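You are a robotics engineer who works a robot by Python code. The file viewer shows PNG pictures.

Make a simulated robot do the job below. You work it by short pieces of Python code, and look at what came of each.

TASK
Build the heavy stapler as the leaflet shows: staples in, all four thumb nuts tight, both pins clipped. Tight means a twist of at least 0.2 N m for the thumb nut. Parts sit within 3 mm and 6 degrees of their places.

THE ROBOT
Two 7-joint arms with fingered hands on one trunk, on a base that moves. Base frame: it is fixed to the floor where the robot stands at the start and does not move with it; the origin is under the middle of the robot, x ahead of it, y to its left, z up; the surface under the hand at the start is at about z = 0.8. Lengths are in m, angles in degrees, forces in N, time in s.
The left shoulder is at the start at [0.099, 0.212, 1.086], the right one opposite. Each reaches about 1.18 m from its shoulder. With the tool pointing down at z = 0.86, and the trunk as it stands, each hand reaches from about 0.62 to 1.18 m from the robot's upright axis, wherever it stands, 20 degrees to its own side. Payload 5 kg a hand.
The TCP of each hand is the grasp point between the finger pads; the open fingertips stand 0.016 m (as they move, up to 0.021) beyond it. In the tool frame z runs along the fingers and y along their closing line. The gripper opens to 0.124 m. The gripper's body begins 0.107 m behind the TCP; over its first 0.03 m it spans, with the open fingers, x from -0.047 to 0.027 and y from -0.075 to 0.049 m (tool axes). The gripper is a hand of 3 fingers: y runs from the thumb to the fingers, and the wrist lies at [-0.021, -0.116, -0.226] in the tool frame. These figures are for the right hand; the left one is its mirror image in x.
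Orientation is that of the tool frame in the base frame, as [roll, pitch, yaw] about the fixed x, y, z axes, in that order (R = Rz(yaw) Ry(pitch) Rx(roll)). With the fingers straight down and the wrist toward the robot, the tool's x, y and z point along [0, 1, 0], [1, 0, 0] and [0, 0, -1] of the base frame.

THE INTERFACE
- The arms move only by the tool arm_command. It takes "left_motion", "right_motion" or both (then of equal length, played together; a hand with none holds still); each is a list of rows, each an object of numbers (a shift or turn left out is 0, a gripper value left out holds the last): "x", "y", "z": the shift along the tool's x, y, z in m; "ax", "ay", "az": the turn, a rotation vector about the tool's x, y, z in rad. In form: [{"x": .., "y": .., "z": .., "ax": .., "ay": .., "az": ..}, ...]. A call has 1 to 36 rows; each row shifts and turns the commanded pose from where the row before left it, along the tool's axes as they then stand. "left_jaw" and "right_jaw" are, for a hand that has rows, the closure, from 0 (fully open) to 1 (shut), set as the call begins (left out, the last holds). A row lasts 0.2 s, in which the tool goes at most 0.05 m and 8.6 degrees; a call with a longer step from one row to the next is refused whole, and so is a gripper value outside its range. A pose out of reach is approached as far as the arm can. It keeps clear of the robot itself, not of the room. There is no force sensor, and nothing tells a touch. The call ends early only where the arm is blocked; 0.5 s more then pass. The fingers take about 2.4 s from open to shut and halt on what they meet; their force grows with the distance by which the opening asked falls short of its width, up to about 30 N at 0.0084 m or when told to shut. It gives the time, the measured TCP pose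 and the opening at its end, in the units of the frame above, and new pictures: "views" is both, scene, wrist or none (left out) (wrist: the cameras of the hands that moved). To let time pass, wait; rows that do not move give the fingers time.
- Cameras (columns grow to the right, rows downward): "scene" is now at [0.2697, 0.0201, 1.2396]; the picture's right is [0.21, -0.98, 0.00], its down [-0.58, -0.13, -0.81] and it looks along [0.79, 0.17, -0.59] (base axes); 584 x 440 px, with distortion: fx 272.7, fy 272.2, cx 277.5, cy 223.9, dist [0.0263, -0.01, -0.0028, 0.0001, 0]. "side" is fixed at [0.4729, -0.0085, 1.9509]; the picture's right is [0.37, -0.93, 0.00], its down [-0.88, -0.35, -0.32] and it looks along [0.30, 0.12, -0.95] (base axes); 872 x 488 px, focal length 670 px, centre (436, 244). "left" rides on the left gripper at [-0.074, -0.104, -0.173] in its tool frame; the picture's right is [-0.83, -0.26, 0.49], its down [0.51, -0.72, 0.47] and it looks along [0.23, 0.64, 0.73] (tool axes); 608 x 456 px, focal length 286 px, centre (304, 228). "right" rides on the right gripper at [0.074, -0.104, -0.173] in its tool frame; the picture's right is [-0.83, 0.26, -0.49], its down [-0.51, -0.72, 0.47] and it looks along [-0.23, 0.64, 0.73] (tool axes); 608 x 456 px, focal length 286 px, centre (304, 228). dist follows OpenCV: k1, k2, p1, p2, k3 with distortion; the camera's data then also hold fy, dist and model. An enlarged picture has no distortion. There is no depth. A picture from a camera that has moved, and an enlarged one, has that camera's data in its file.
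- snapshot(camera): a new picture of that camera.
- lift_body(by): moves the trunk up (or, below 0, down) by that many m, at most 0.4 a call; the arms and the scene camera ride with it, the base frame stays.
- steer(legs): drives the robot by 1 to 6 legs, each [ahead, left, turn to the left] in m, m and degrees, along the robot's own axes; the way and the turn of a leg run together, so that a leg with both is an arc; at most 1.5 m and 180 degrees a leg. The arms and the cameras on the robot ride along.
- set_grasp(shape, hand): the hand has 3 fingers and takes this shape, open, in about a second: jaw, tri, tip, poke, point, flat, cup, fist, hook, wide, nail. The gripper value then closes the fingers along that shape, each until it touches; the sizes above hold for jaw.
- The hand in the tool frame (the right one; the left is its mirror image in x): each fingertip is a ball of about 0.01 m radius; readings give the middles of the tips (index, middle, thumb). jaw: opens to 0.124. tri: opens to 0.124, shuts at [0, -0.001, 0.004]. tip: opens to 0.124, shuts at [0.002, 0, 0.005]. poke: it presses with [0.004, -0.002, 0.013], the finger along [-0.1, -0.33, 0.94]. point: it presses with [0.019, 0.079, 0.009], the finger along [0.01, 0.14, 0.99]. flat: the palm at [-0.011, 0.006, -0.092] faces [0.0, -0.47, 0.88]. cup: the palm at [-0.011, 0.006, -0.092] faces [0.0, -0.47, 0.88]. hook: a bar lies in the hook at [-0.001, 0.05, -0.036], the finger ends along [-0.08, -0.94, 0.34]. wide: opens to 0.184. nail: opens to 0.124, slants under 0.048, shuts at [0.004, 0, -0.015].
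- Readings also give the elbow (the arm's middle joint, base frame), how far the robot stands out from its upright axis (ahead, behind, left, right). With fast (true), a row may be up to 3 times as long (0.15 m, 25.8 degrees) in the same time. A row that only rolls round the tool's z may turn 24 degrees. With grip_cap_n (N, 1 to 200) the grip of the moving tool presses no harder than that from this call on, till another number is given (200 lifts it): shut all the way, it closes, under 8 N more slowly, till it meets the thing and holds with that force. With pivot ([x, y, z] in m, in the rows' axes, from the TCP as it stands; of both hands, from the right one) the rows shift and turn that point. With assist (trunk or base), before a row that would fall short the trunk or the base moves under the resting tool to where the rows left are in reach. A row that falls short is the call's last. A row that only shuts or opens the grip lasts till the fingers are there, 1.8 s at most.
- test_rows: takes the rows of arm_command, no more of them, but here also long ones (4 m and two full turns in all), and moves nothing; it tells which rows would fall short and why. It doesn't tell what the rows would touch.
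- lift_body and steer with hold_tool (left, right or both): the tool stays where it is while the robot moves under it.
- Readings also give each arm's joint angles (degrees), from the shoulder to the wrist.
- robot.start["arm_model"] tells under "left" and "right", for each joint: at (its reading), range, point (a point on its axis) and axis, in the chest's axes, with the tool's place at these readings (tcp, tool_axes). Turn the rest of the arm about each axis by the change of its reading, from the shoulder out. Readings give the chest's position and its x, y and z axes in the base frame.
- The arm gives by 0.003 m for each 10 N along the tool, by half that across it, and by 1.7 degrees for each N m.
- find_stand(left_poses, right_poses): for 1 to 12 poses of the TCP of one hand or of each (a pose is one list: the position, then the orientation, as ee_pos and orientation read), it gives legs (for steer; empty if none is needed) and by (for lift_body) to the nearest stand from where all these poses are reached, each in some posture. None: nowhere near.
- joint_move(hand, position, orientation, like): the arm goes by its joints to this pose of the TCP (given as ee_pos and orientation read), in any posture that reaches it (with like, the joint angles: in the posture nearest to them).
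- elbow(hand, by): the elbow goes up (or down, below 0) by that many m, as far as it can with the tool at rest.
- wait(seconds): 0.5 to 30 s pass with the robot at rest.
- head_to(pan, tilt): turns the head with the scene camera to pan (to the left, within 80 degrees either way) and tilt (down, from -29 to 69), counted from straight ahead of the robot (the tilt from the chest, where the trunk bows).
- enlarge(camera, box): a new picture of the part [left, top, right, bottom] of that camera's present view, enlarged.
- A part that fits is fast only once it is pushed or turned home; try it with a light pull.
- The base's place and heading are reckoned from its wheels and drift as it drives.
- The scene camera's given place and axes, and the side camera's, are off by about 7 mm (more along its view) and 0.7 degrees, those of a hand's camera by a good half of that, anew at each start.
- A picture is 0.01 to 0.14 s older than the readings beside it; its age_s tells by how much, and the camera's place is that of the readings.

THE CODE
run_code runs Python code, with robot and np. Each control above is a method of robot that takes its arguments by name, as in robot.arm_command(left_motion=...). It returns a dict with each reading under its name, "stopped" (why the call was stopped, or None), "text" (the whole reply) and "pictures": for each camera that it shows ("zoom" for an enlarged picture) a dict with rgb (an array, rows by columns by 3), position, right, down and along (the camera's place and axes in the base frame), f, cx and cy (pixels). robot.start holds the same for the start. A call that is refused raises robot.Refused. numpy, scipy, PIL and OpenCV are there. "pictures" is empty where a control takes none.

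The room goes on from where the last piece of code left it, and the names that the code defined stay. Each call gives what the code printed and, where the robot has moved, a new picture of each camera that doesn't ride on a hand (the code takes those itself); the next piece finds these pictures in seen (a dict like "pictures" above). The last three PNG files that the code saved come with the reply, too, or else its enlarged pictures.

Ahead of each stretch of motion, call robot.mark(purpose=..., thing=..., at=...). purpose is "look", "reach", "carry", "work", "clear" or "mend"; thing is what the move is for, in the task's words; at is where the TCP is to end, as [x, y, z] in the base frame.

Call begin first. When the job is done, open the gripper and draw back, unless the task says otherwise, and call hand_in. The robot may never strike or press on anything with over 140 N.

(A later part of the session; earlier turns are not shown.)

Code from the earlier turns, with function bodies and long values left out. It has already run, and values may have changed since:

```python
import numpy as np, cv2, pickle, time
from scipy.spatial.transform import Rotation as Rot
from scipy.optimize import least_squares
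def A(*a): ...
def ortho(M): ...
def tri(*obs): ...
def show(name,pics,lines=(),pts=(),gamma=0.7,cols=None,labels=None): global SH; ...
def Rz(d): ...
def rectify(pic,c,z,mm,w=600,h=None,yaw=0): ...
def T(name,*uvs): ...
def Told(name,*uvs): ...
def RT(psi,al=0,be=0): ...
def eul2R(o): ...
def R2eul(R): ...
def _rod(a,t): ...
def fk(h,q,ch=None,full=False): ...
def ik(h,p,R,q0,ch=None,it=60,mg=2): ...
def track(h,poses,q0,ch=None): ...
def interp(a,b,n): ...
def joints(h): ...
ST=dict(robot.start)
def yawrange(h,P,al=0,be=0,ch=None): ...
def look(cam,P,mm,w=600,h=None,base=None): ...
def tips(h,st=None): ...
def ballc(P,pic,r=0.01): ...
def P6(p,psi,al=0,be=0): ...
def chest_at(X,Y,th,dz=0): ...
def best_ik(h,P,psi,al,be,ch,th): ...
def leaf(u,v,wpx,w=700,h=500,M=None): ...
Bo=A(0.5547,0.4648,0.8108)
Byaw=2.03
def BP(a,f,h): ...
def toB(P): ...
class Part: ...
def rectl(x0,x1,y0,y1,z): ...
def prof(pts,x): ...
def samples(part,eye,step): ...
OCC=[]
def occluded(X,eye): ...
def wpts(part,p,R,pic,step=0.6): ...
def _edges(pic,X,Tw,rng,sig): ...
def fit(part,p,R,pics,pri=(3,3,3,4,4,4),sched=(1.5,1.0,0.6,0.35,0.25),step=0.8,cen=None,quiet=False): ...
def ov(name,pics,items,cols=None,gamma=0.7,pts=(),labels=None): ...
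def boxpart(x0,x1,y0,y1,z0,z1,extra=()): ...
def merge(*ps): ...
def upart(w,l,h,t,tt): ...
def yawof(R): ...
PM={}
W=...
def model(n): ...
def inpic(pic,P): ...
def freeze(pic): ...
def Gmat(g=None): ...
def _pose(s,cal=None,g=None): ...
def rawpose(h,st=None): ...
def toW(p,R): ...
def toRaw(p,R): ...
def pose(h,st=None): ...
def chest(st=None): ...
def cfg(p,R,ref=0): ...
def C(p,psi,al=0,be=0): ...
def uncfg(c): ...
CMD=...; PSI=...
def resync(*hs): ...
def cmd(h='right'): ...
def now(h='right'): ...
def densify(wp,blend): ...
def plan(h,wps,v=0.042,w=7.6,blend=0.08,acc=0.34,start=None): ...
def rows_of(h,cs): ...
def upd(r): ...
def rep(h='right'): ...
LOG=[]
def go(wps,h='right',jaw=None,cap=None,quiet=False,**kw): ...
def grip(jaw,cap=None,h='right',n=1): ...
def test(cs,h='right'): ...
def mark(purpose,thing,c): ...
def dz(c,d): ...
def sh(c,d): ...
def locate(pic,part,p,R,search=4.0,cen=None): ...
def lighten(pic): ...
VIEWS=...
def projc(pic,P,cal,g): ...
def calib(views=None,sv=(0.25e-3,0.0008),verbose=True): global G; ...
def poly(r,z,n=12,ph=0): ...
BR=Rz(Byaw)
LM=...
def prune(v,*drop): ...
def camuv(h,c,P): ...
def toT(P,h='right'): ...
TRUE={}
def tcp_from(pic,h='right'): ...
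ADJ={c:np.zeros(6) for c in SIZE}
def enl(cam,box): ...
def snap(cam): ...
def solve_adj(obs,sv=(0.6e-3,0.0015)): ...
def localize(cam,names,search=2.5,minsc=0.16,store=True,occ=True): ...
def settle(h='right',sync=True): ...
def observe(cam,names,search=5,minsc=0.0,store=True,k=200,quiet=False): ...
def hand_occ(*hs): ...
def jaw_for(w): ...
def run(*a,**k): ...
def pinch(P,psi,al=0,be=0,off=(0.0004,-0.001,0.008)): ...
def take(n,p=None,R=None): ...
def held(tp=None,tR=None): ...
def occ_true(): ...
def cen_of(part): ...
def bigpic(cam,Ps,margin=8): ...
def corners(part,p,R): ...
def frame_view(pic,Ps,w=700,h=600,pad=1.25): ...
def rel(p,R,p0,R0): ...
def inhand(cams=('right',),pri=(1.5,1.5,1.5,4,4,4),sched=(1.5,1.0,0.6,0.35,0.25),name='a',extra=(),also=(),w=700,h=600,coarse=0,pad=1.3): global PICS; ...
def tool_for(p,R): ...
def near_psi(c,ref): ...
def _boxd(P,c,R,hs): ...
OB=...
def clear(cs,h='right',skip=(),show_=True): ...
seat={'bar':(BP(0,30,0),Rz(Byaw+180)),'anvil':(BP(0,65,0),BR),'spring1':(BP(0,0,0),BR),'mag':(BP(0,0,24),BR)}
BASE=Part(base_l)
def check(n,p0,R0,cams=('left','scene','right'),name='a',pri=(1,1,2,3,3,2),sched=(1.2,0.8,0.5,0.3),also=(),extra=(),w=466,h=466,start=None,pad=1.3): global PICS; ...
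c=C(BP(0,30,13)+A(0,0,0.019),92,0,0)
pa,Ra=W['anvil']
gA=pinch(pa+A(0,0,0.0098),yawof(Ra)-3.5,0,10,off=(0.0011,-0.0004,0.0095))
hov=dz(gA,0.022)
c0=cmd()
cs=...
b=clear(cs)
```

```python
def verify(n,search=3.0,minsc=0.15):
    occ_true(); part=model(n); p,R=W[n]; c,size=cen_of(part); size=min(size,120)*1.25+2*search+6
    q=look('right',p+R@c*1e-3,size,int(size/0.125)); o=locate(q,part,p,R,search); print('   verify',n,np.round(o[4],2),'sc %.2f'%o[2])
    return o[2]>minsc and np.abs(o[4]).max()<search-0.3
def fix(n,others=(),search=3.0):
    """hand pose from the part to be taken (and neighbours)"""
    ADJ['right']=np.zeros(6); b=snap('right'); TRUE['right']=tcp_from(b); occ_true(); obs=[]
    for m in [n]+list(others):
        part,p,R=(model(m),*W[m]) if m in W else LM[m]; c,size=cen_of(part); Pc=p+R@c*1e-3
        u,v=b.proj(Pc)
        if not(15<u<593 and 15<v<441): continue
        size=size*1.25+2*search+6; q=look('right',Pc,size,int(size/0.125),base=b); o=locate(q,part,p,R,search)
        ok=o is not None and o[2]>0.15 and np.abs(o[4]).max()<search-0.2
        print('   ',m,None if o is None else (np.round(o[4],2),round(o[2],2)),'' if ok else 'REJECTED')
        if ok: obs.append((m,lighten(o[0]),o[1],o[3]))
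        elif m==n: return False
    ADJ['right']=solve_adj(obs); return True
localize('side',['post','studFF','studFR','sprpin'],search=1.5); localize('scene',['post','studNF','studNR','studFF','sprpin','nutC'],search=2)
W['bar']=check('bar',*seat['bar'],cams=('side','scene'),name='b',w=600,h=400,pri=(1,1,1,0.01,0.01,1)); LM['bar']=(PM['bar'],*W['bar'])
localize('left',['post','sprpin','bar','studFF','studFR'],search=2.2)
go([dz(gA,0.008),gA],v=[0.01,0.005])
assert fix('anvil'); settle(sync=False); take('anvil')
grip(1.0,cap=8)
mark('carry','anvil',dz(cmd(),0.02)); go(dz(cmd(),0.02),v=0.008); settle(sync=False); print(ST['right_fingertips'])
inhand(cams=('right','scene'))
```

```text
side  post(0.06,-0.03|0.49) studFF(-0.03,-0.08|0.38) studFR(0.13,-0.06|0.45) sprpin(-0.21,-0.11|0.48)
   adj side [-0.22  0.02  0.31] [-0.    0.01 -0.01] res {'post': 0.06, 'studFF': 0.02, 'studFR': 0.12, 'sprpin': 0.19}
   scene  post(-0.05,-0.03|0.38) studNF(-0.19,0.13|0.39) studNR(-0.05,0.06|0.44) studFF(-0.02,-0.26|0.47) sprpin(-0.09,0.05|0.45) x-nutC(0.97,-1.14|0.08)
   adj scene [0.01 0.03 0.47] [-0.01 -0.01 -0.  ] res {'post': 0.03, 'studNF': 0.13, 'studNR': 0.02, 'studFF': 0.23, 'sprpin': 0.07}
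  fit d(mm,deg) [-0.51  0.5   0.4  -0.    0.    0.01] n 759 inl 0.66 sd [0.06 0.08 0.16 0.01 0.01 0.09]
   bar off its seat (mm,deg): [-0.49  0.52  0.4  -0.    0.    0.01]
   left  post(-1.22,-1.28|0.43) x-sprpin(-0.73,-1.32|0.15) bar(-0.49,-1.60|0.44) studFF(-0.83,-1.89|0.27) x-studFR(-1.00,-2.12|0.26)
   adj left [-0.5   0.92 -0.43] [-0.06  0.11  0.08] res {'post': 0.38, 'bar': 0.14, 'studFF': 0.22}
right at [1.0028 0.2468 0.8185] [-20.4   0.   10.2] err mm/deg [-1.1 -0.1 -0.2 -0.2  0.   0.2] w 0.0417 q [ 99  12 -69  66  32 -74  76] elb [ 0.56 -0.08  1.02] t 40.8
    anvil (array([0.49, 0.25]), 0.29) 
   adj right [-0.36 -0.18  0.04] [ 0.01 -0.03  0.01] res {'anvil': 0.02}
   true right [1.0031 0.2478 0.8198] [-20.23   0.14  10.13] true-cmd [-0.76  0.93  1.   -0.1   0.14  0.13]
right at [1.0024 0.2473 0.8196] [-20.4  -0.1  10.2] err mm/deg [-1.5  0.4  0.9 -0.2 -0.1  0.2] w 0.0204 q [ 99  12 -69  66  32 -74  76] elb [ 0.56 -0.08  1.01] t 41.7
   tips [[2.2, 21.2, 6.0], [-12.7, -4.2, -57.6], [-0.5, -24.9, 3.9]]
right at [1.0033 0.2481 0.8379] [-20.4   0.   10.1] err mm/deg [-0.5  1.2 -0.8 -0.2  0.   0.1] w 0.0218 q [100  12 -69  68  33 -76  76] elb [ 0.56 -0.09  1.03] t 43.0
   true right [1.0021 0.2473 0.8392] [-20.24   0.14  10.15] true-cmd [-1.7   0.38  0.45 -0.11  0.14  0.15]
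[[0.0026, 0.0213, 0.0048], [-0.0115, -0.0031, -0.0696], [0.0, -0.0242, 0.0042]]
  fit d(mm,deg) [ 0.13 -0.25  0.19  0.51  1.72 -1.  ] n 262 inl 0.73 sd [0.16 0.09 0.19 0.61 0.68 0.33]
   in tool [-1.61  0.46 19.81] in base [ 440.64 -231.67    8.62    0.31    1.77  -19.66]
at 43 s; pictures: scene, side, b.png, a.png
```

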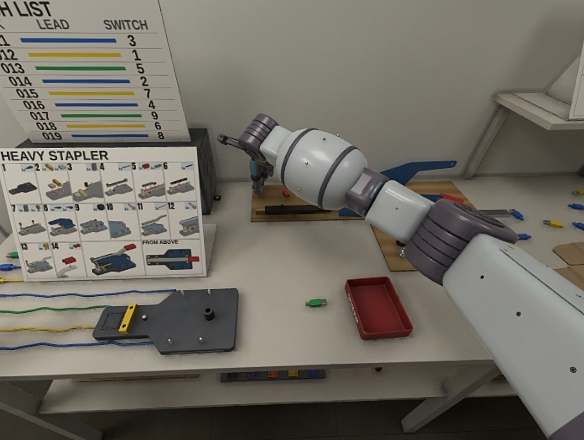

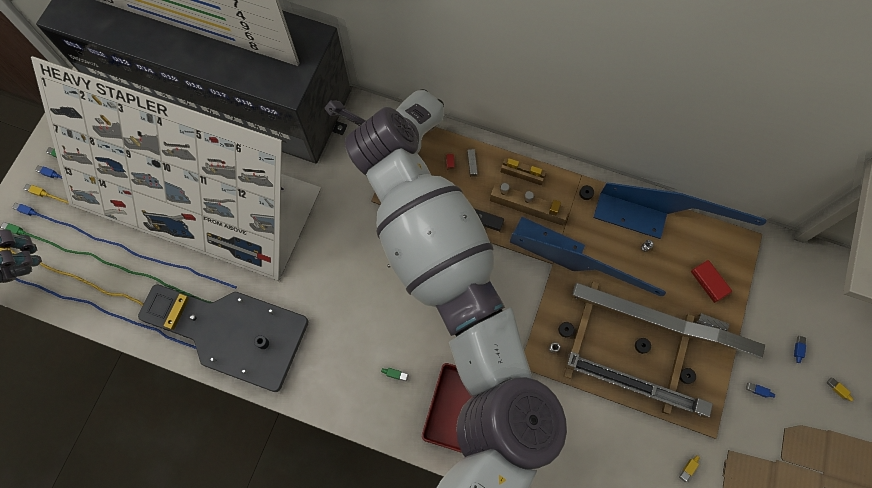

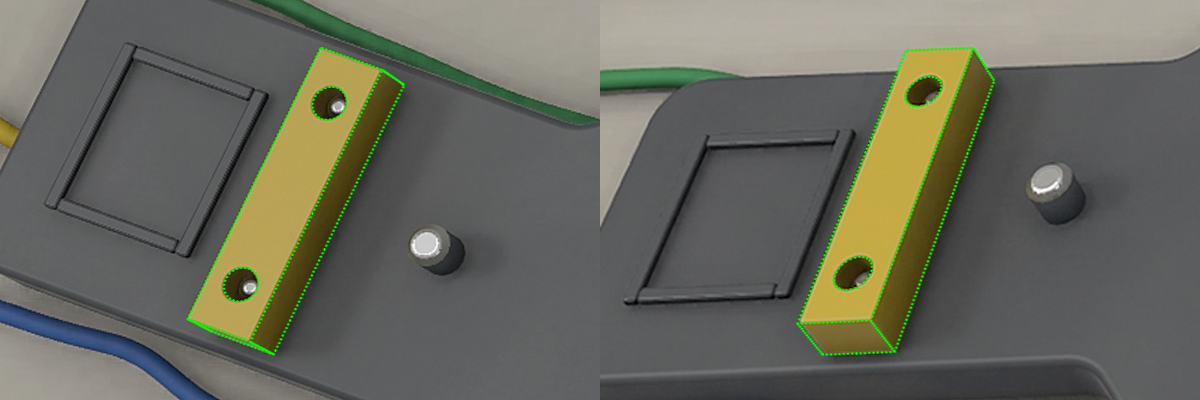

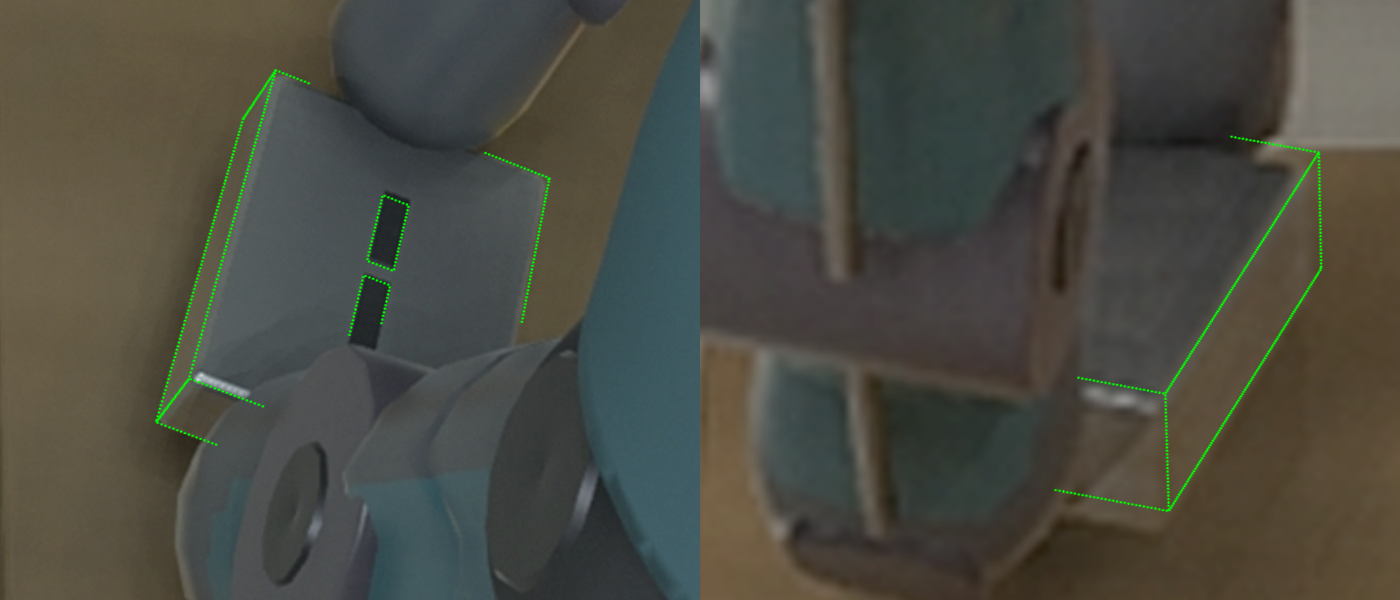

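```python
tg=near_psi(tool_for(*seat['anvil']),0); print(tg); hov=dz(tg,0.012); c0=cmd()
cs=plan('right',[sh(c0,A(-0.03,-0.035,0.06)),C(A(0.66,0.20,0.92),15,0,10),sh(dz(hov,0.06),A(0.0,-0.03,0)),hov],v=[0.03,0.042,0.042,0.02],blend=[0.05,0.15,0.05]); b=clear(cs)
assert min(v[0] for k,v in b.items() if k!='table')>0.025
mark('carry','anvil',tg)
run(right=cs)
def locR(names,search=3.0,store=True):
    ADJ['right']=np.zeros(6); TRUE['right']=tcp_from(snap('right')); occ_true()
    return localize('right',names,search=search,store=store,occ=False)
LM['nose']=(Part([rectl(-18.5,18.5,-16.5,16.5,2)[1:4],rectl(-15.5,15.5,-13.5,13.5,2)[1:4]]),BP(0,65,0),BR)
p1,l1=locR(['bar','sprpin','studFF','nose'])
p2,l2=localize('left',['post','bar'],search=2.5,store=False,occ=False); localize('scene',['post','studNF','studNR','bar'],search=2,store=False,occ=False)
settle()
ov('b',p1+p2,list(LM.values()),cols=7,labels=l1+l2)
p,R=inhand(cams=('right','left','scene'),extra=[(BASE,Bo,BR),LM['bar']],also=corners(PM['pocket'],BP(0,65,0),BR),w=466,h=500,pad=1.15)
```

```text
[ 0.5513  0.5278  0.8306 -0.5757  1.9248 10.2328]
   clear {'leaflet': (0.07, 'hand2', 3), 'wall': (0.033, 'hand6', 0), 'switch': (0.057, 'hand2', 0), 'table': (0.069, 'hand7', 21), 'tray': (0.056, 'elbow', 21)} q [  93   -4  -84  110   23 -106  101] ikerr 0.0
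right at [0.5512 0.5306 0.8391] [-0.6  2.2  9.9] err mm/deg [-0.1  2.7 -3.5  0.   0.2 -0.3] w 0.0000 q [ 101   -4  -91  109   31 -102  109] elb [0.56 0.05 1.02] t 47.9
   right 
   no landmarks for right
   left  post(-1.16,-1.27|0.42) bar(-0.91,-1.49|0.35)
   adj left [ 0.13  0.95 -0.4 ] [-0.06  0.07  0.02] res {'post': 0.07, 'bar': 0.13}
   scene  x-post(1.00,0.81|0.02) studNF(-0.18,0.06|0.33) studNR(-0.01,0.05|0.63) x-bar(-1.19,1.84|0.04)
   adj scene [-0.05  0.05  0.15] [0.   0.01 0.  ] res {'studNF': 0.07, 'studNR': 0.07}
   true right [0.5513 0.5316 0.8388] [-0.5   2.02  9.89] true-cmd [ 0.01  3.76 -3.77  0.07  0.1  -0.34]
  fit d(mm,deg) [ 1.06 -0.12 -1.04  4.73  1.52  0.05] n 188 inl 0.71 sd [0.17 0.12 0.18 0.68 0.57 0.41]
   in tool [-1.01  1.18 20.96] in base [ 0.97 69.4   7.22  4.44  1.27  0.12]
at 60 s; pictures: scene, side, b.png, a.png
```

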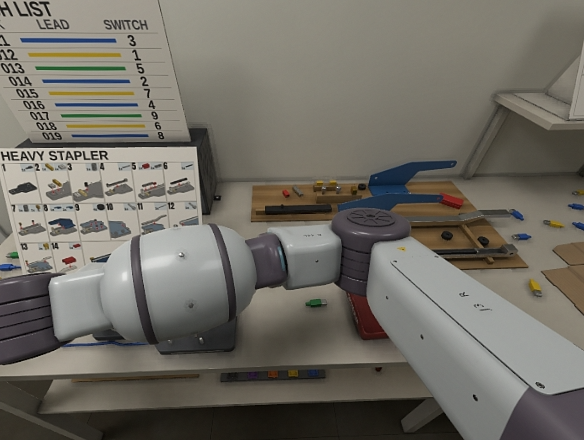

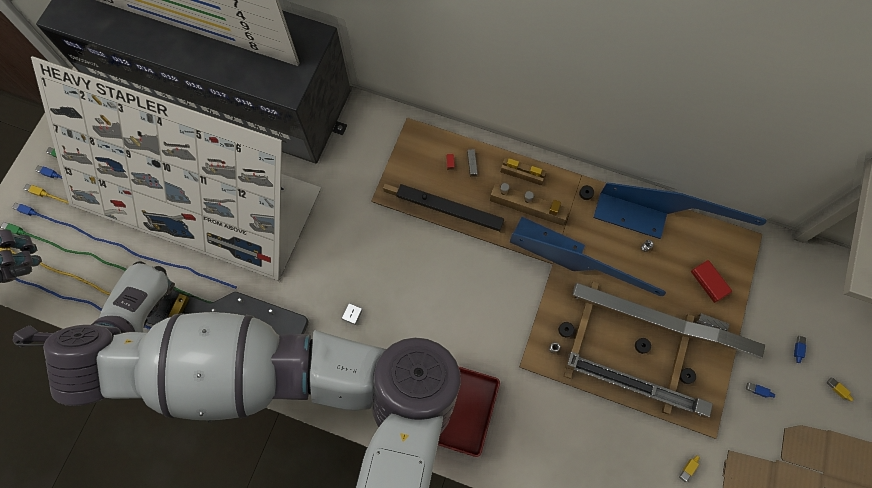

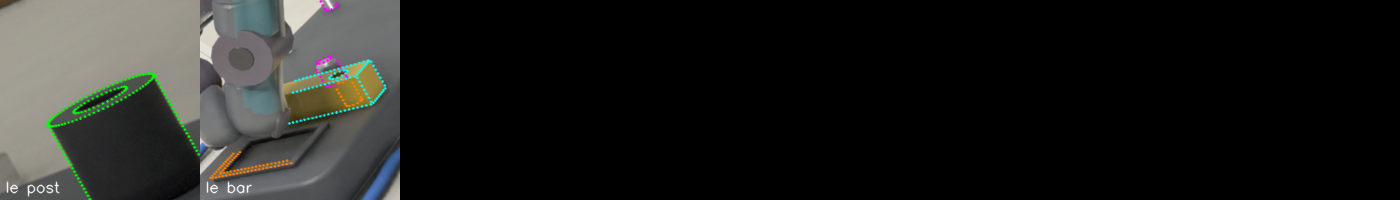

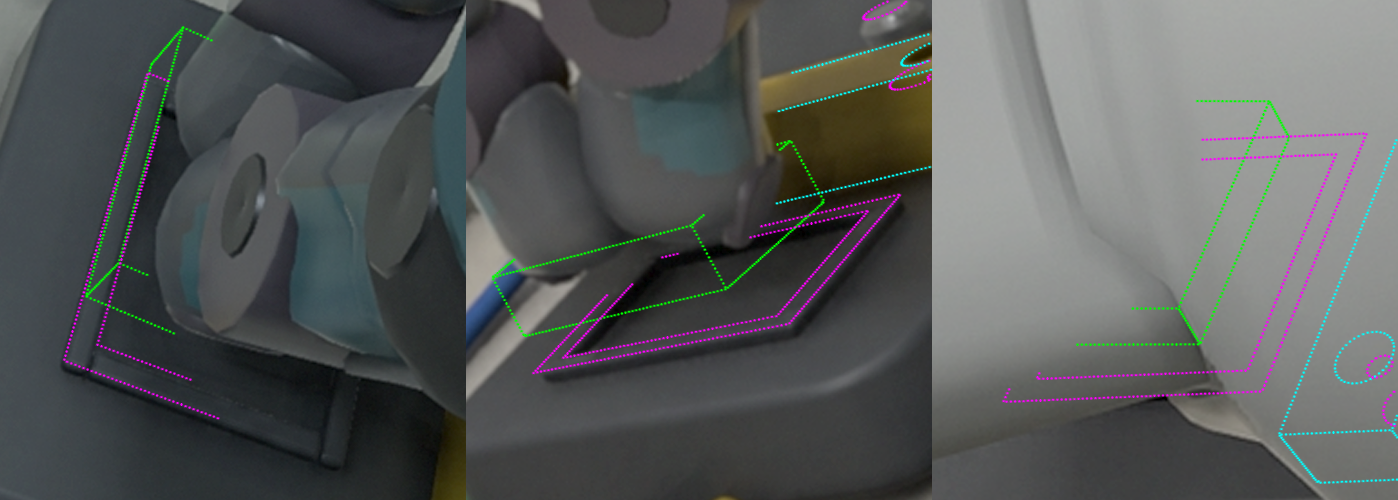

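```python
lib11=r'''
try: INT
except NameError: INT={h:CMD[h] for h in CMD}; SAMP=[]
_rows_of0=rows_of if rows_of.__name__=='rows_of' else _rows_of0
def run(right=None,left=None,rj=None,lj=None,cap=None,quiet=False,**kw):
    pl={h:list(c) for h,c in (('right',right),('left',left)) if c is not None}
    n=max(len(c) for c in pl.values())
    for h in pl: pl[h]+= [pl[h][-1]]*(n-len(pl[h])); ADJ[h]=np.zeros(6)
    nch=(n+35)//36; per=int(np.ceil(n/nch))
    for k in range(0,n,per):
        a=dict(kw); ends={}
        for h,c in pl.items(): a[h+'_motion'],ends[h]=rows_of(h,c[k:k+per])
        if k==0:
            if rj is not None: a['right_jaw']=float(rj)
            if lj is not None: a['left_jaw']=float(lj)
            if cap is not None: a['grip_cap_n']=cap
        r=upd(robot.arm_command(**a)); LOG.append(r['text'])
        for h in pl:
            p0,R0=CMD[h]; p1,R1=ends[h]; pi,Ri=INT[h]; INT[h]=(pi+Ri@R0.T@(p1-p0),ortho(Ri@R0.T@R1))
            CMD[h]=ends[h]; PSI[h]=pl[h][k:k+per][-1][3]
        if r.get('stopped'):
            print(r['text'][:700])
            for h in pl: rep(h); resync(h); INT[h]=CMD[h]
            SAMP.clear(); raise RuntimeError('stopped')
    if not quiet:
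        for h in pl: rep(h)
    return r
def settle(h='right',sync=True):
    b=snap(h); p,R=tcp_from(b,h); TRUE[h]=(p,R); c=cfg(p,R,PSI[h])
    print('   true',h,np.round(c[:3],4),np.round(c[3:],2),'true-cmd',np.round((c-cmd(h))*A(1e3,1e3,1e3,1,1,1),2))
    if sync:
        CMD[h]=toRaw(p,R)
        if h=='right': SAMP.append([INT[h],CMD[h]])
    return c
def far():
    """before a long move: plan from the best guess of the controller's own aim"""
    if SAMP:
        S=SAMP[-14:]; c0=np.mean([s[0][0] for s in S],0)
        def res(x):
            Q=Rot.from_rotvec(x[3:]).as_matrix()
            return np.concatenate([np.r_[(Q@(pi-c0)+c0+x[:3]-pt)/1e-3,Rot.from_matrix(Q@Ri@Rt.T).as_rotvec()/0.01] for (pi,Ri),(pt,Rt) in S])
        x=least_squares(res,np.zeros(6),x_scale=1e-3).x; Q=Rot.from_rotvec(x[3:]).as_matrix(); f=lambda T_:(Q@(T_[0]-c0)+c0+x[:3],Q@T_[1])
        for s in SAMP: s[0]=f(s[0])
        INT['right']=f(INT['right'])
    CMD['right']=INT['right']
def shape(s):
    r=upd(robot.set_grasp(shape=s,hand='right')); print(s,ST['right_fingertips'],ST['right_gripper_width'])
def holding(wmin=0.004):
    assert ST['right_gripper_width']>wmin,'nothing in the hand'
'''
open('mylib11.py','w').write(lib11); exec(lib11)
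p,R=CMD['right']; INT['right']=(p,Rot.from_rotvec(np.radians(A(-0.2,-0.33,-0.38))).as_matrix()@R)
OCC.clear(); S=snap('side'); P=S.atz((352,314),0.8058); print(P)
q=look('side',P,70,600); show('b',[q,rectify(q,P,0.8058,70,600)])
best=None
for yw in range(-90,90,6):
    o=locate(q,PM['anvil'],A(P[0],P[1],0.7968),Rz(yw),3)
    if best is None or o[2]>best[0]: best=(o[2],yw,o)
print(best[:2]); o=best[2]; P=o[0].atz(o[1],o[3][2])
W['anvil']=fit(PM['anvil'],A(P[0],P[1],0.7968),Rz(best[1]),[q],pri=(1,1,0.05,0.01,0.01,4),sched=(0.8,0.5,0.3)); print(W['anvil'][0],yawof(W['anvil'][1]))
ov('a',[q],[(PM['anvil'],*W['anvil'])])
```

```text
[0.6627 0.2164 0.8058]
(0.3611041009426117, 0)
  fit d(mm,deg) [-0.13 -0.09 -0.   -0.    0.   -1.67] n 259 inl 0.75 sd [0.07 0.05 0.05 0.01 0.01 0.29]
[0.6641 0.217  0.7968] -1.6704243699866868
at 63 s; pictures: b.png, a.png
```

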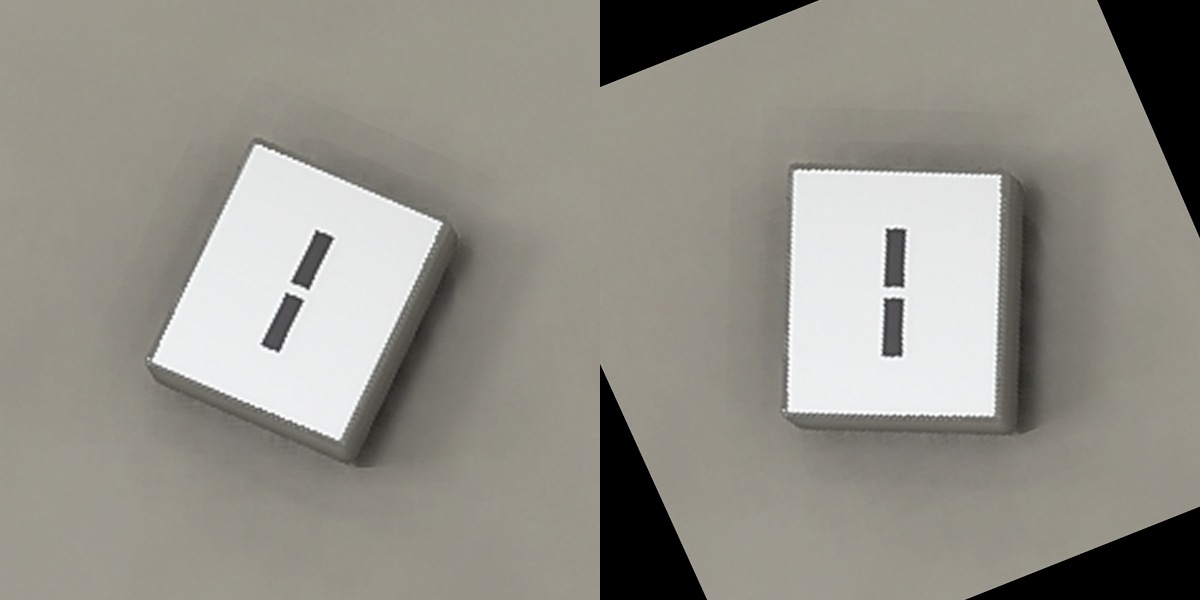

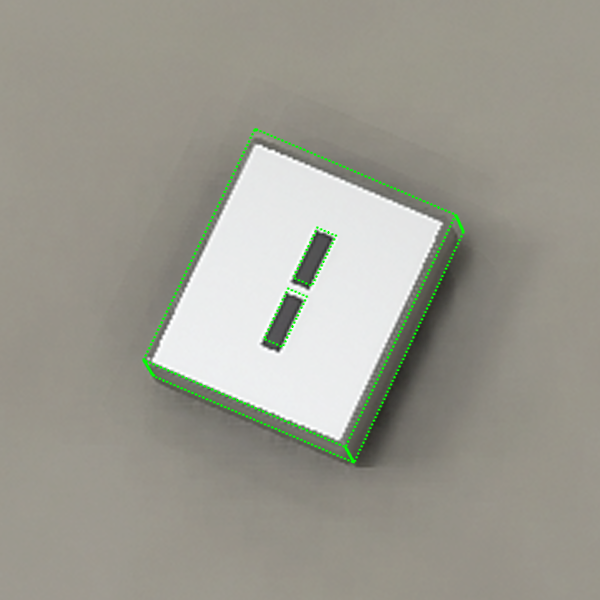

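```python
pa,Ra=A(0.6637,0.2175,0.7968),Rz(-1.7); W['anvil']=(pa,Ra)
hov=C(pa+A(0,0,0.04),-1.7,0,0); mark('mend','anvil',hov)
shape('nail'); far(); c0=cmd()
cs=plan('right',[sh(c0,A(0,-0.02,0.05)),sh(hov,A(-0.03,0.05,0.05)),hov],v=[0.03,0.042,0.025],blend=[0.04,0.05]); b=clear(cs)
run(right=cs,rj=jaw_for(0.042)); print(ST['right_fingertips'])
ADJ['left']=ADJ['left']; fix('anvil'); settle()
tr=np.array(ST['right_fingertips'])@TRUE['right'][1].T+TRUE['right'][0]
ov('a',[look(c,pa+A(0,0,0.035),110,466) for c in('scene','right','left')],[(PM['anvil'],pa,Ra)],pts=tr)
show('b',[look('left',pa+A(0,0,0.045),110,900)],pts=tr)
```

```text
nail [[0.0011, 0.0632, 0.0052], [-0.0128, -0.0045, -0.058], [0.0011, -0.0668, 0.0045]] 0.1137
   clear {'leaflet': (0.066, 'hand6', 6), 'table': (0.065, 'hand6', 12)} q [104  33 -87 124  37 -93  91] ikerr 0.0
right at [0.6631 0.2167 0.8339] [-1.7 -0.3  0.4] err mm/deg [-0.6 -0.8 -2.9 -0.  -0.3  0.4] w 0.0427 q [107  33 -92 124  39 -90  93] elb [ 0.52 -0.25  1.08] t 68.2
[[0.0032, 0.0309, -0.0151], [-0.0128, -0.0036, -0.0567], [0.0021, -0.0319, -0.0168]]
    anvil (array([-1.62,  1.51]), 0.22) 
   adj right [ 1.14 -1.01  0.29] [ 0.09  0.1  -0.02] res {'anvil': 0.06}
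   true right [0.6651 0.2161 0.8328] [-1.65 -0.2   0.27] true-cmd [ 1.39 -1.45 -3.97  0.05 -0.2   0.27]
at 68 s; pictures: scene, side, a.png, b.png
```

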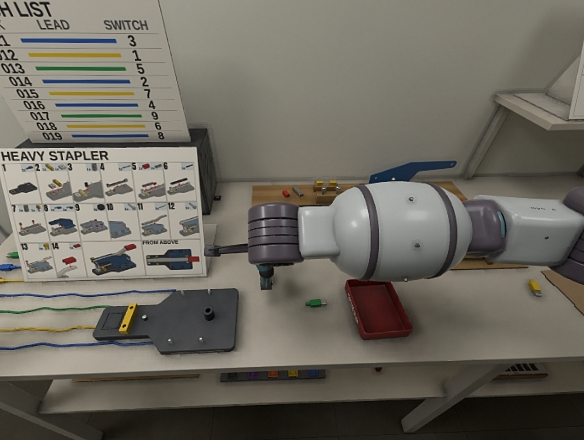

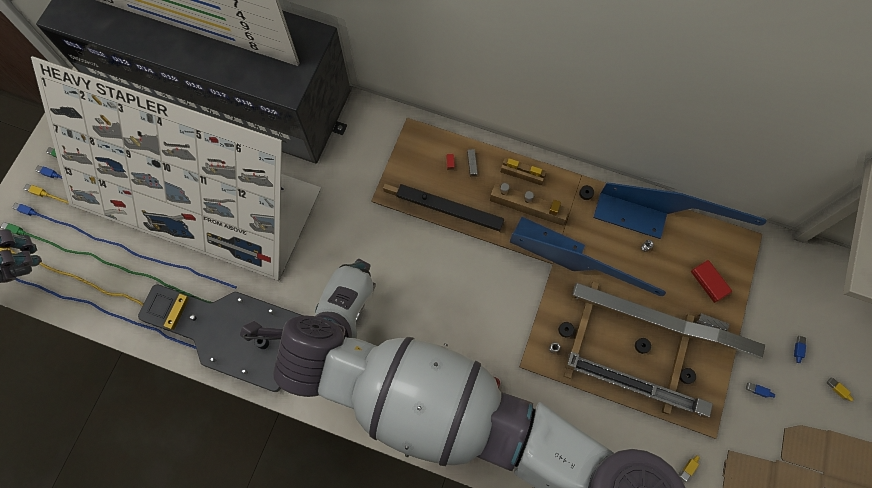

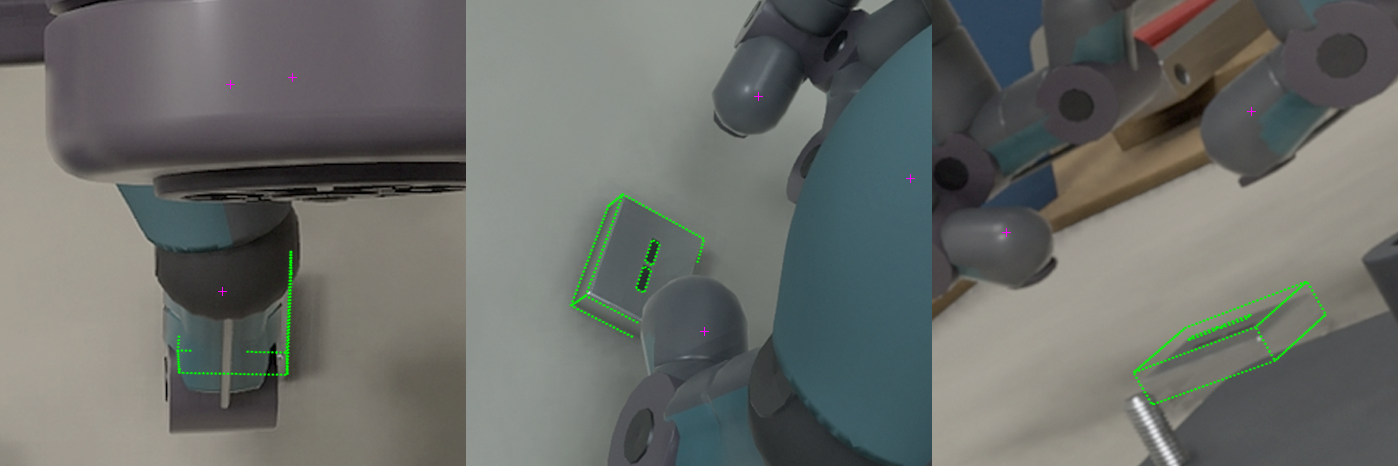

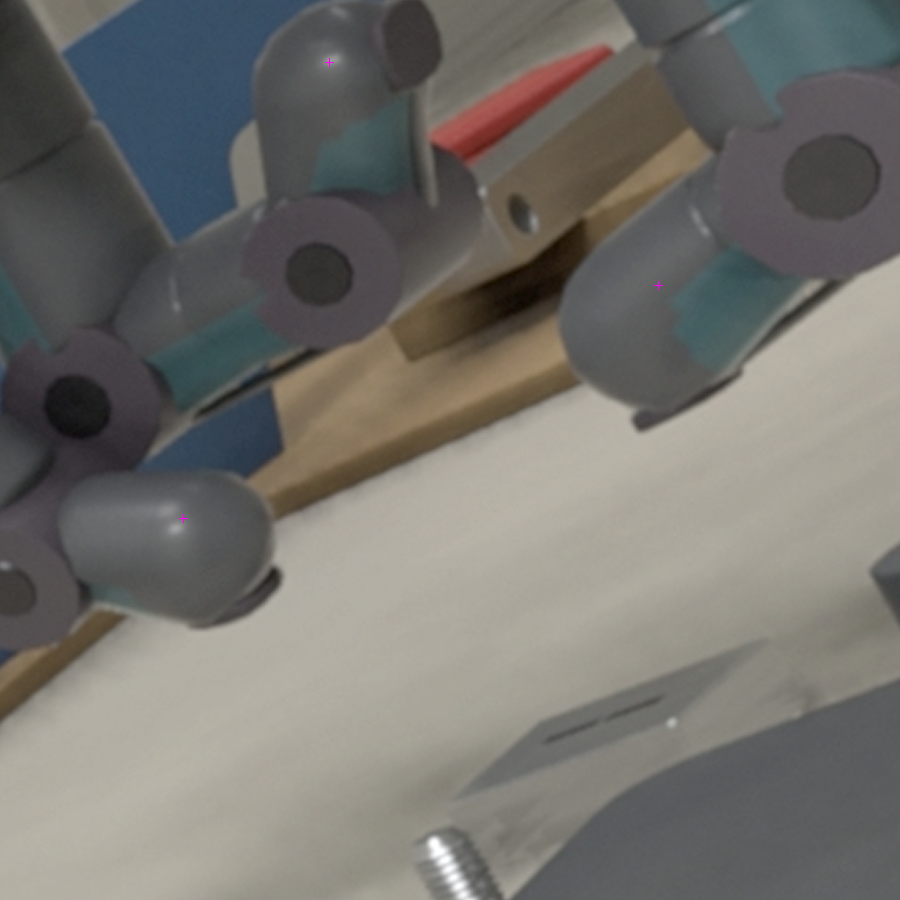

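```python
shape('tip')
gA=pinch(pa+A(0,0,0.0095),-1.7-3.3,0,0,off=(0.0011,-0.0004,0.0095)); print(gA)
mark('mend','anvil',gA)
cs=plan('right',[dz(gA,0.012)],v=0.002); run(right=cs+[cs[-1]]*(9-len(cs)),rj=jaw_for(0.040),quiet=True)
fix('anvil'); settle()
go(dz(gA,-0.002),v=0.004); fix('anvil'); settle(sync=False); print(ST['right_fingertips'])
localize('left',['post','bar'],search=2.5,store=False,occ=False)
tr=np.array(ST['right_fingertips'])@TRUE['right'][1].T+TRUE['right'][0]
ov('a',[look(c,pa+A(0,0,0.012),90,700,500) for c in('right','left')],[(PM['anvil'],pa,Ra)],pts=tr)
```

```text
tip [[-0.0006, 0.071, 0.0025], [-0.0128, -0.0036, -0.0567], [0.0008, -0.0712, 0.0038]] 0.1214
[ 0.664   0.2164  0.8158 -5.      0.      0.    ]
    anvil (array([-0.05, -0.54]), 0.2) 
   adj right [ 0.04  0.37 -0.08] [-0.03  0.   -0.  ] res {'anvil': 0.01}
   true right [0.664  0.2161 0.8294] [-4.87 -0.27 -0.06] true-cmd [-0.04 -0.3   1.61  0.13 -0.27 -0.06]
right at [0.6641 0.2179 0.8133] [-5.   0.3 -0. ] err mm/deg [ 0.1  1.5 -0.5 -0.   0.3 -0. ] w 0.0425 q [106  32 -92 123  36 -93  96] elb [ 0.52 -0.24  1.06] t 72.7
    anvil (array([0.09, 0.38]), 0.21) 
   adj right [-0.06 -0.26  0.06] [ 0.02 -0.01  0.  ] res {'anvil': 0.01}
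   true right [0.6647 0.2175 0.8146] [-4.97  0.42 -0.15] true-cmd [ 0.7   1.16  0.82  0.03  0.42 -0.15]
[[0.0015, 0.0304, 0.0054], [-0.0128, -0.0036, -0.0567], [-0.0001, -0.032, 0.0027]]
   left  post(-1.41,-1.15|0.31) bar(-0.72,-1.38|0.45)
   adj left [-0.3   0.92 -0.39] [-0.02  0.11  0.07] res {'post': 0.11, 'bar': 0.16}
at 73 s; pictures: scene, side, a.png
```

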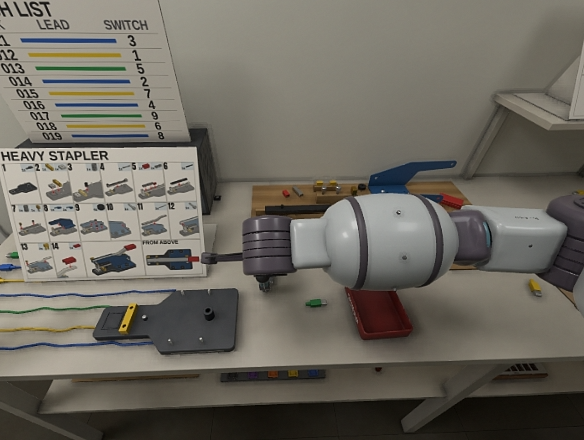

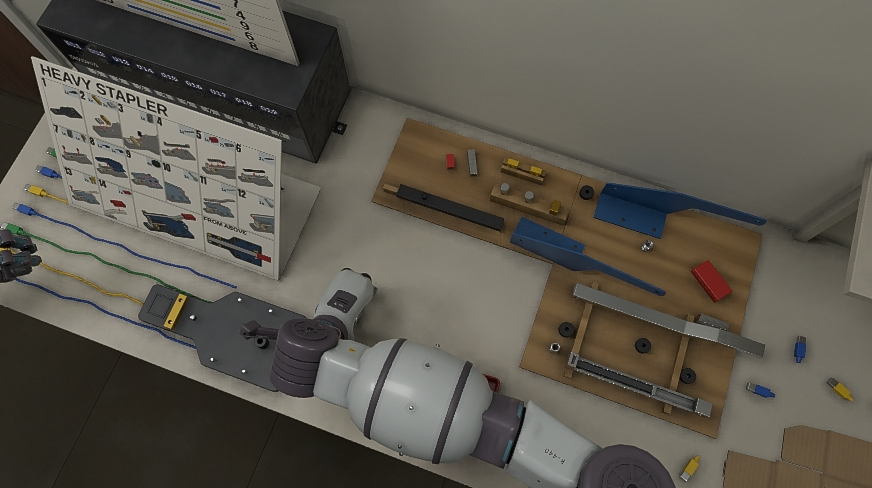

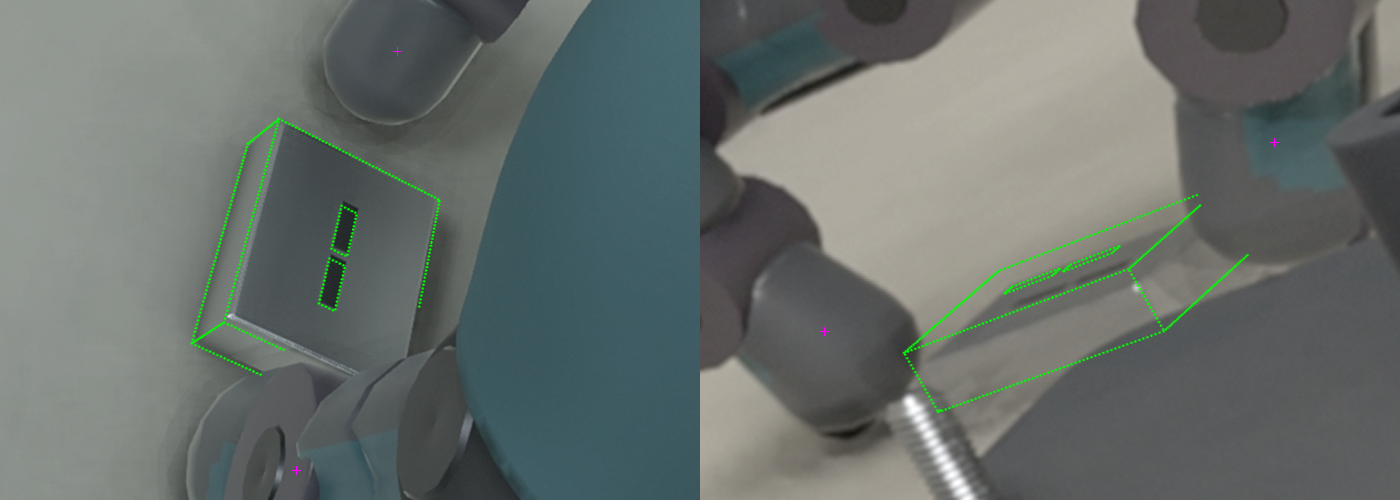

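```python
ADJ['right']=np.zeros(6); TRUE['right']=tcp_from(snap('right')); occ_true()
GRV=Part([rectl(0.7,7.2,-1.2,1.2,9),rectl(-7.2,-0.7,-1.2,1.2,9)])
ql=look('left',pa+A(0,0,0.009),50,500); o1=locate(ql,GRV,pa,Ra,4); 
OCC.clear(); o2=locate(q,GRV,pa,Ra,3)
print(o1[2],o1[4],o2[2],o2[4]); X,e=tri((o1[0],o1[1]),(o2[0],o2[1])); print(X,e)
show('a',[o1[0],o2[0]],pts=[X])
```

```text
0.2589389979839325 [ 0.0135 -0.3626] 1.2063698768615723 [0.3243 0.2386]
[0.6636 0.2171 0.806 ] [0.09, 0.09]
at 73 s; pictures: a.png
```

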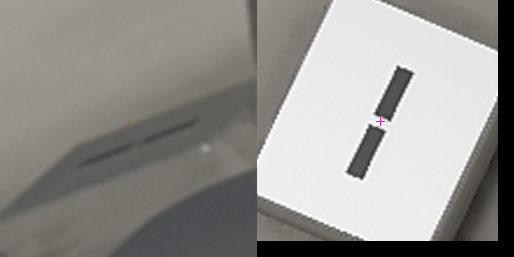

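```python
X=T('a',(138,143),(380,123)); ZT=X[2]-0.009; print('table z',ZT)
pa=A(X[0],X[1],ZT); W['anvil']=(pa,Ra)
fix('anvil'); c=settle()
gA=pinch(pa+A(0,0,0.0095),-1.7-3.3,0,0,off=(0.0011,-0.0004,0.0095)); print(gA)
go(dz(gA,-0.0025),v=0.003); fix('anvil'); settle(sync=False); print(ST['right_fingertips'])
ov('a',[look(c,pa+A(0,0,0.012),90,700,500) for c in('right','left')],[(PM['anvil'],pa,Ra)])
```

```text
tri [0.6638 0.2174 0.8036] [0.13, 0.13]
table z 0.794636777999014
    anvil (array([ 1.11, -0.36]), 0.23) 
   adj right [-0.81  0.25 -0.06] [-0.02 -0.06  0.01] res {'anvil': 0.03}
   true right [0.6639 0.2181 0.8139] [-4.97  0.36 -0.11] true-cmd [-0.08  1.73  0.12  0.03  0.36 -0.11]
[ 0.6641  0.2163  0.8136 -5.      0.      0.    ]
right at [0.6655 0.2173 0.8119] [-4.9  0.1  0.5] err mm/deg [1.4 0.9 0.7 0.1 0.1 0.5] w 0.0426 q [105  32 -92 123  36 -92  96] elb [ 0.52 -0.24  1.06] t 73.4
    anvil (array([-0.54,  0.65]), 0.23) 
   adj right [ 0.39 -0.46  0.1 ] [ 0.04  0.03 -0.01] res {'anvil': 0.02}
   true right [0.6643 0.2164 0.8131] [-4.83  0.05  0.5 ] true-cmd [0.24 0.08 1.97 0.17 0.05 0.5 ]
[[0.0013, 0.0288, 0.0046], [-0.0128, -0.0036, -0.0567], [-0.0001, -0.032, 0.0027]]
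at 73 s; pictures: scene, side, a.png
```

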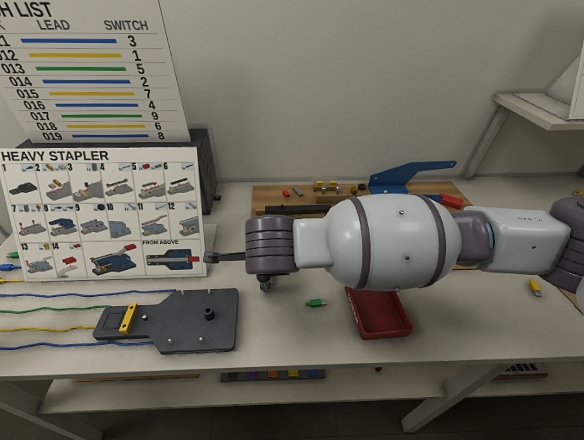

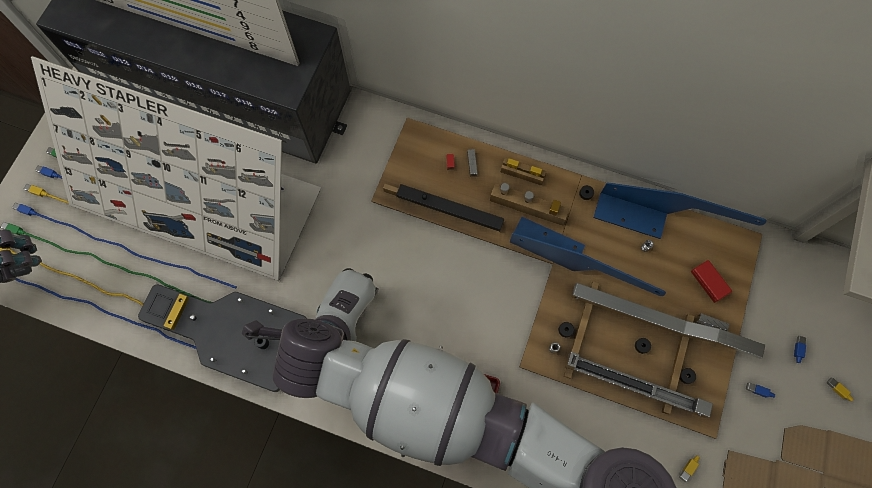

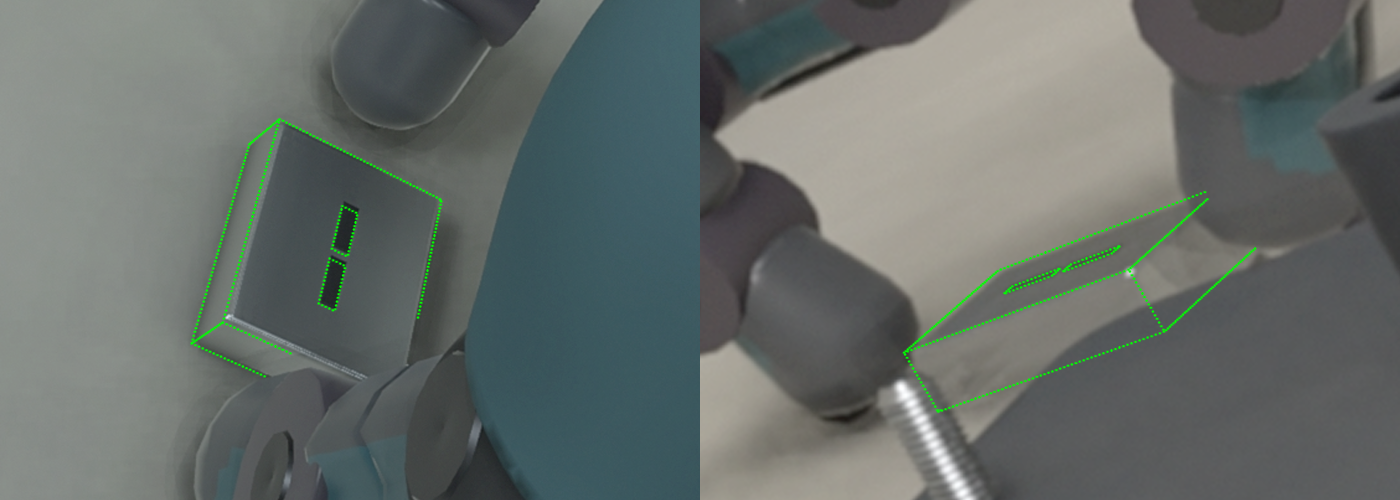

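```python
c=cmd(); c[4]+=2.5; c[2]-=0.0003; c[0]-=0.0004
go(c,v=0.003,quiet=True); settle(sync=False); print(ST['right_fingertips'])
take('anvil')
grip(1.0,cap=5)
mark('carry','anvil',dz(cmd(),0.015)); go(dz(cmd(),0.016),v=0.006); print(ST['right_fingertips'])
ADJ['right']=np.zeros(6); settle(sync=False)
p,R=inhand(cams=('right','left'),w=700,h=500,pad=1.9)
```

```text
true right [0.6633 0.2164 0.8135] [-5.3   2.27  0.66] true-cmd [-0.33  0.12  2.67 -0.3  -0.23  0.66]
[[0.001, 0.0281, 0.004], [-0.0131, -0.0052, -0.0581], [0.0011, -0.0301, 0.0043]]
right at [0.6634 0.2149 0.8134] [-5.4  2.3  0.8] err mm/deg [-0.3 -1.5  2.5 -0.4 -0.2  0.8] w 0.0247 q [106  32 -94 124  34 -93  98] elb [ 0.52 -0.24  1.07] t 75.6
   tips [[2.4, 20.4, 4.8], [-13.5, -4.9, -58.9], [0.7, -24.6, 4.1]]
right at [0.6644 0.2159 0.8263] [-5.3  2.6  0.6] err mm/deg [ 0.8 -0.4 -0.6 -0.3  0.1  0.6] w 0.0192 q [106  32 -93 125  35 -94  98] elb [ 0.52 -0.24  1.07] t 76.9
[[0.0021, 0.0171, 0.0052], [-0.013, -0.0036, -0.0695], [0.0002, -0.0212, 0.0028]]
   true right [0.663  0.2153 0.8251] [-5.29  2.63  0.59] true-cmd [-0.63 -1.03 -1.76 -0.29  0.13  0.59]
  fit d(mm,deg) [ 0.14  1.36 -0.02  2.92  7.49  3.08] n 230 inl 0.61 sd [0.21 0.1  0.1  0.49 0.6  0.57]
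   in tool [ 2.54 -1.79 18.72] in base [  98.85 -250.37   -4.48    2.85    7.12   -0.64]
at 77 s; pictures: scene, side, a.png
```

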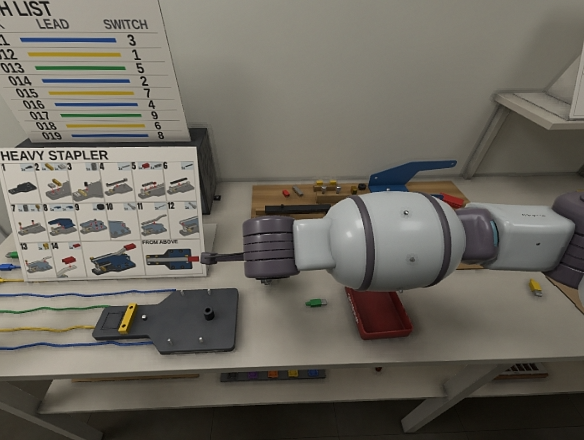

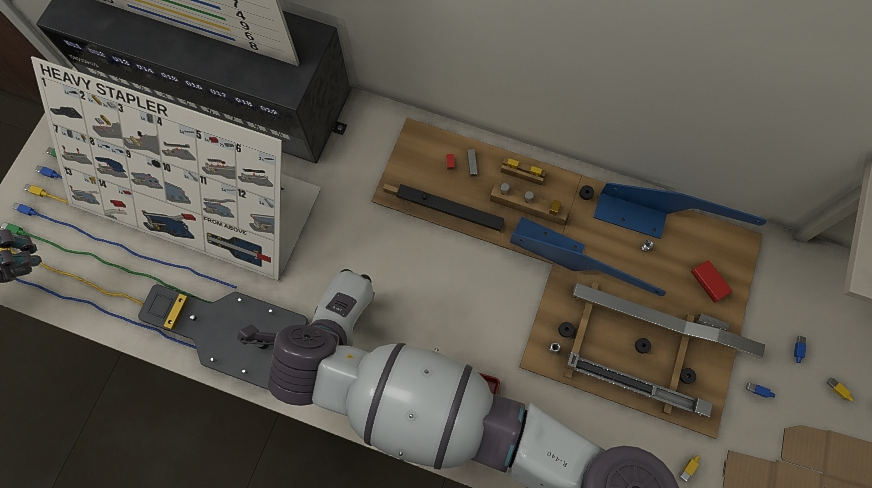

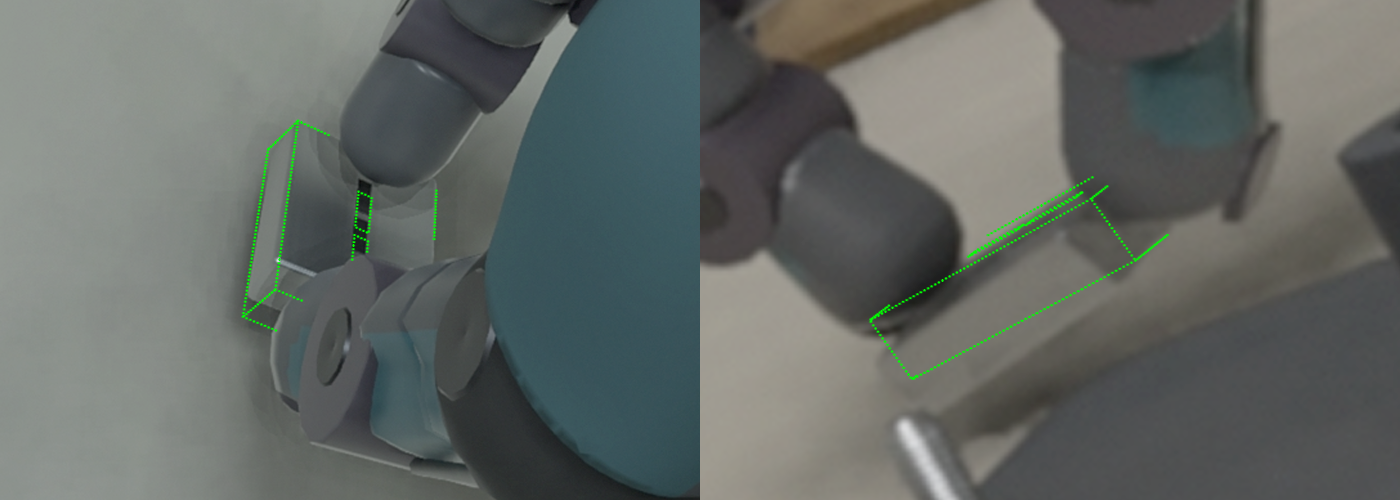

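```python
c=cmd(); mark('mend','anvil',dz(c,0.0))
go(dz(c,-0.007),v=0.004,quiet=True); c=cmd()
run(right=[c,c]+plan('right',[C(c[:3]+A(0,0,0.012),-2,0,0)],v=0.005),rj=jaw_for(0.045),quiet=True)
shape('nail')
run(right=[cmd()],rj=jaw_for(0.042)); print(ST['right_fingertips'])
settle(sync=False); localize('left',['post','bar'],search=2.5,store=False,occ=False)
OCC.clear(); ov('a',[look(c,pa+A(0,0,0.012),90,700,500) for c in('right','left')],[(PM['anvil'],pa,Ra)])
```

```text
nail [[-0.0002, 0.0711, 0.0031], [-0.013, -0.0033, -0.0571], [0.0002, -0.0719, 0.0027]] 0.1235
right at [0.6633 0.216  0.8302] [-2.4  0.3  0.3] err mm/deg [-0.3 -0.3 -1.7 -0.4  0.3  0.3] w 0.0418 q [107  33 -92 124  38 -91  94] elb [ 0.52 -0.24  1.08] t 83.8
[[0.0035, 0.0304, -0.0142], [-0.013, -0.0033, -0.0571], [0.0022, -0.0322, -0.0158]]
   true right [0.6647 0.2172 0.8319] [-2.21  0.27  0.29] true-cmd [ 1.04  0.89  0.11 -0.21  0.27  0.29]
   left  post(-1.21,-1.23|0.35) bar(-0.59,-1.48|0.44)
   adj left [-0.33  0.99 -0.38] [-0.02  0.1   0.06] res {'post': 0.11, 'bar': 0.18}
at 84 s; pictures: scene, side, a.png
```

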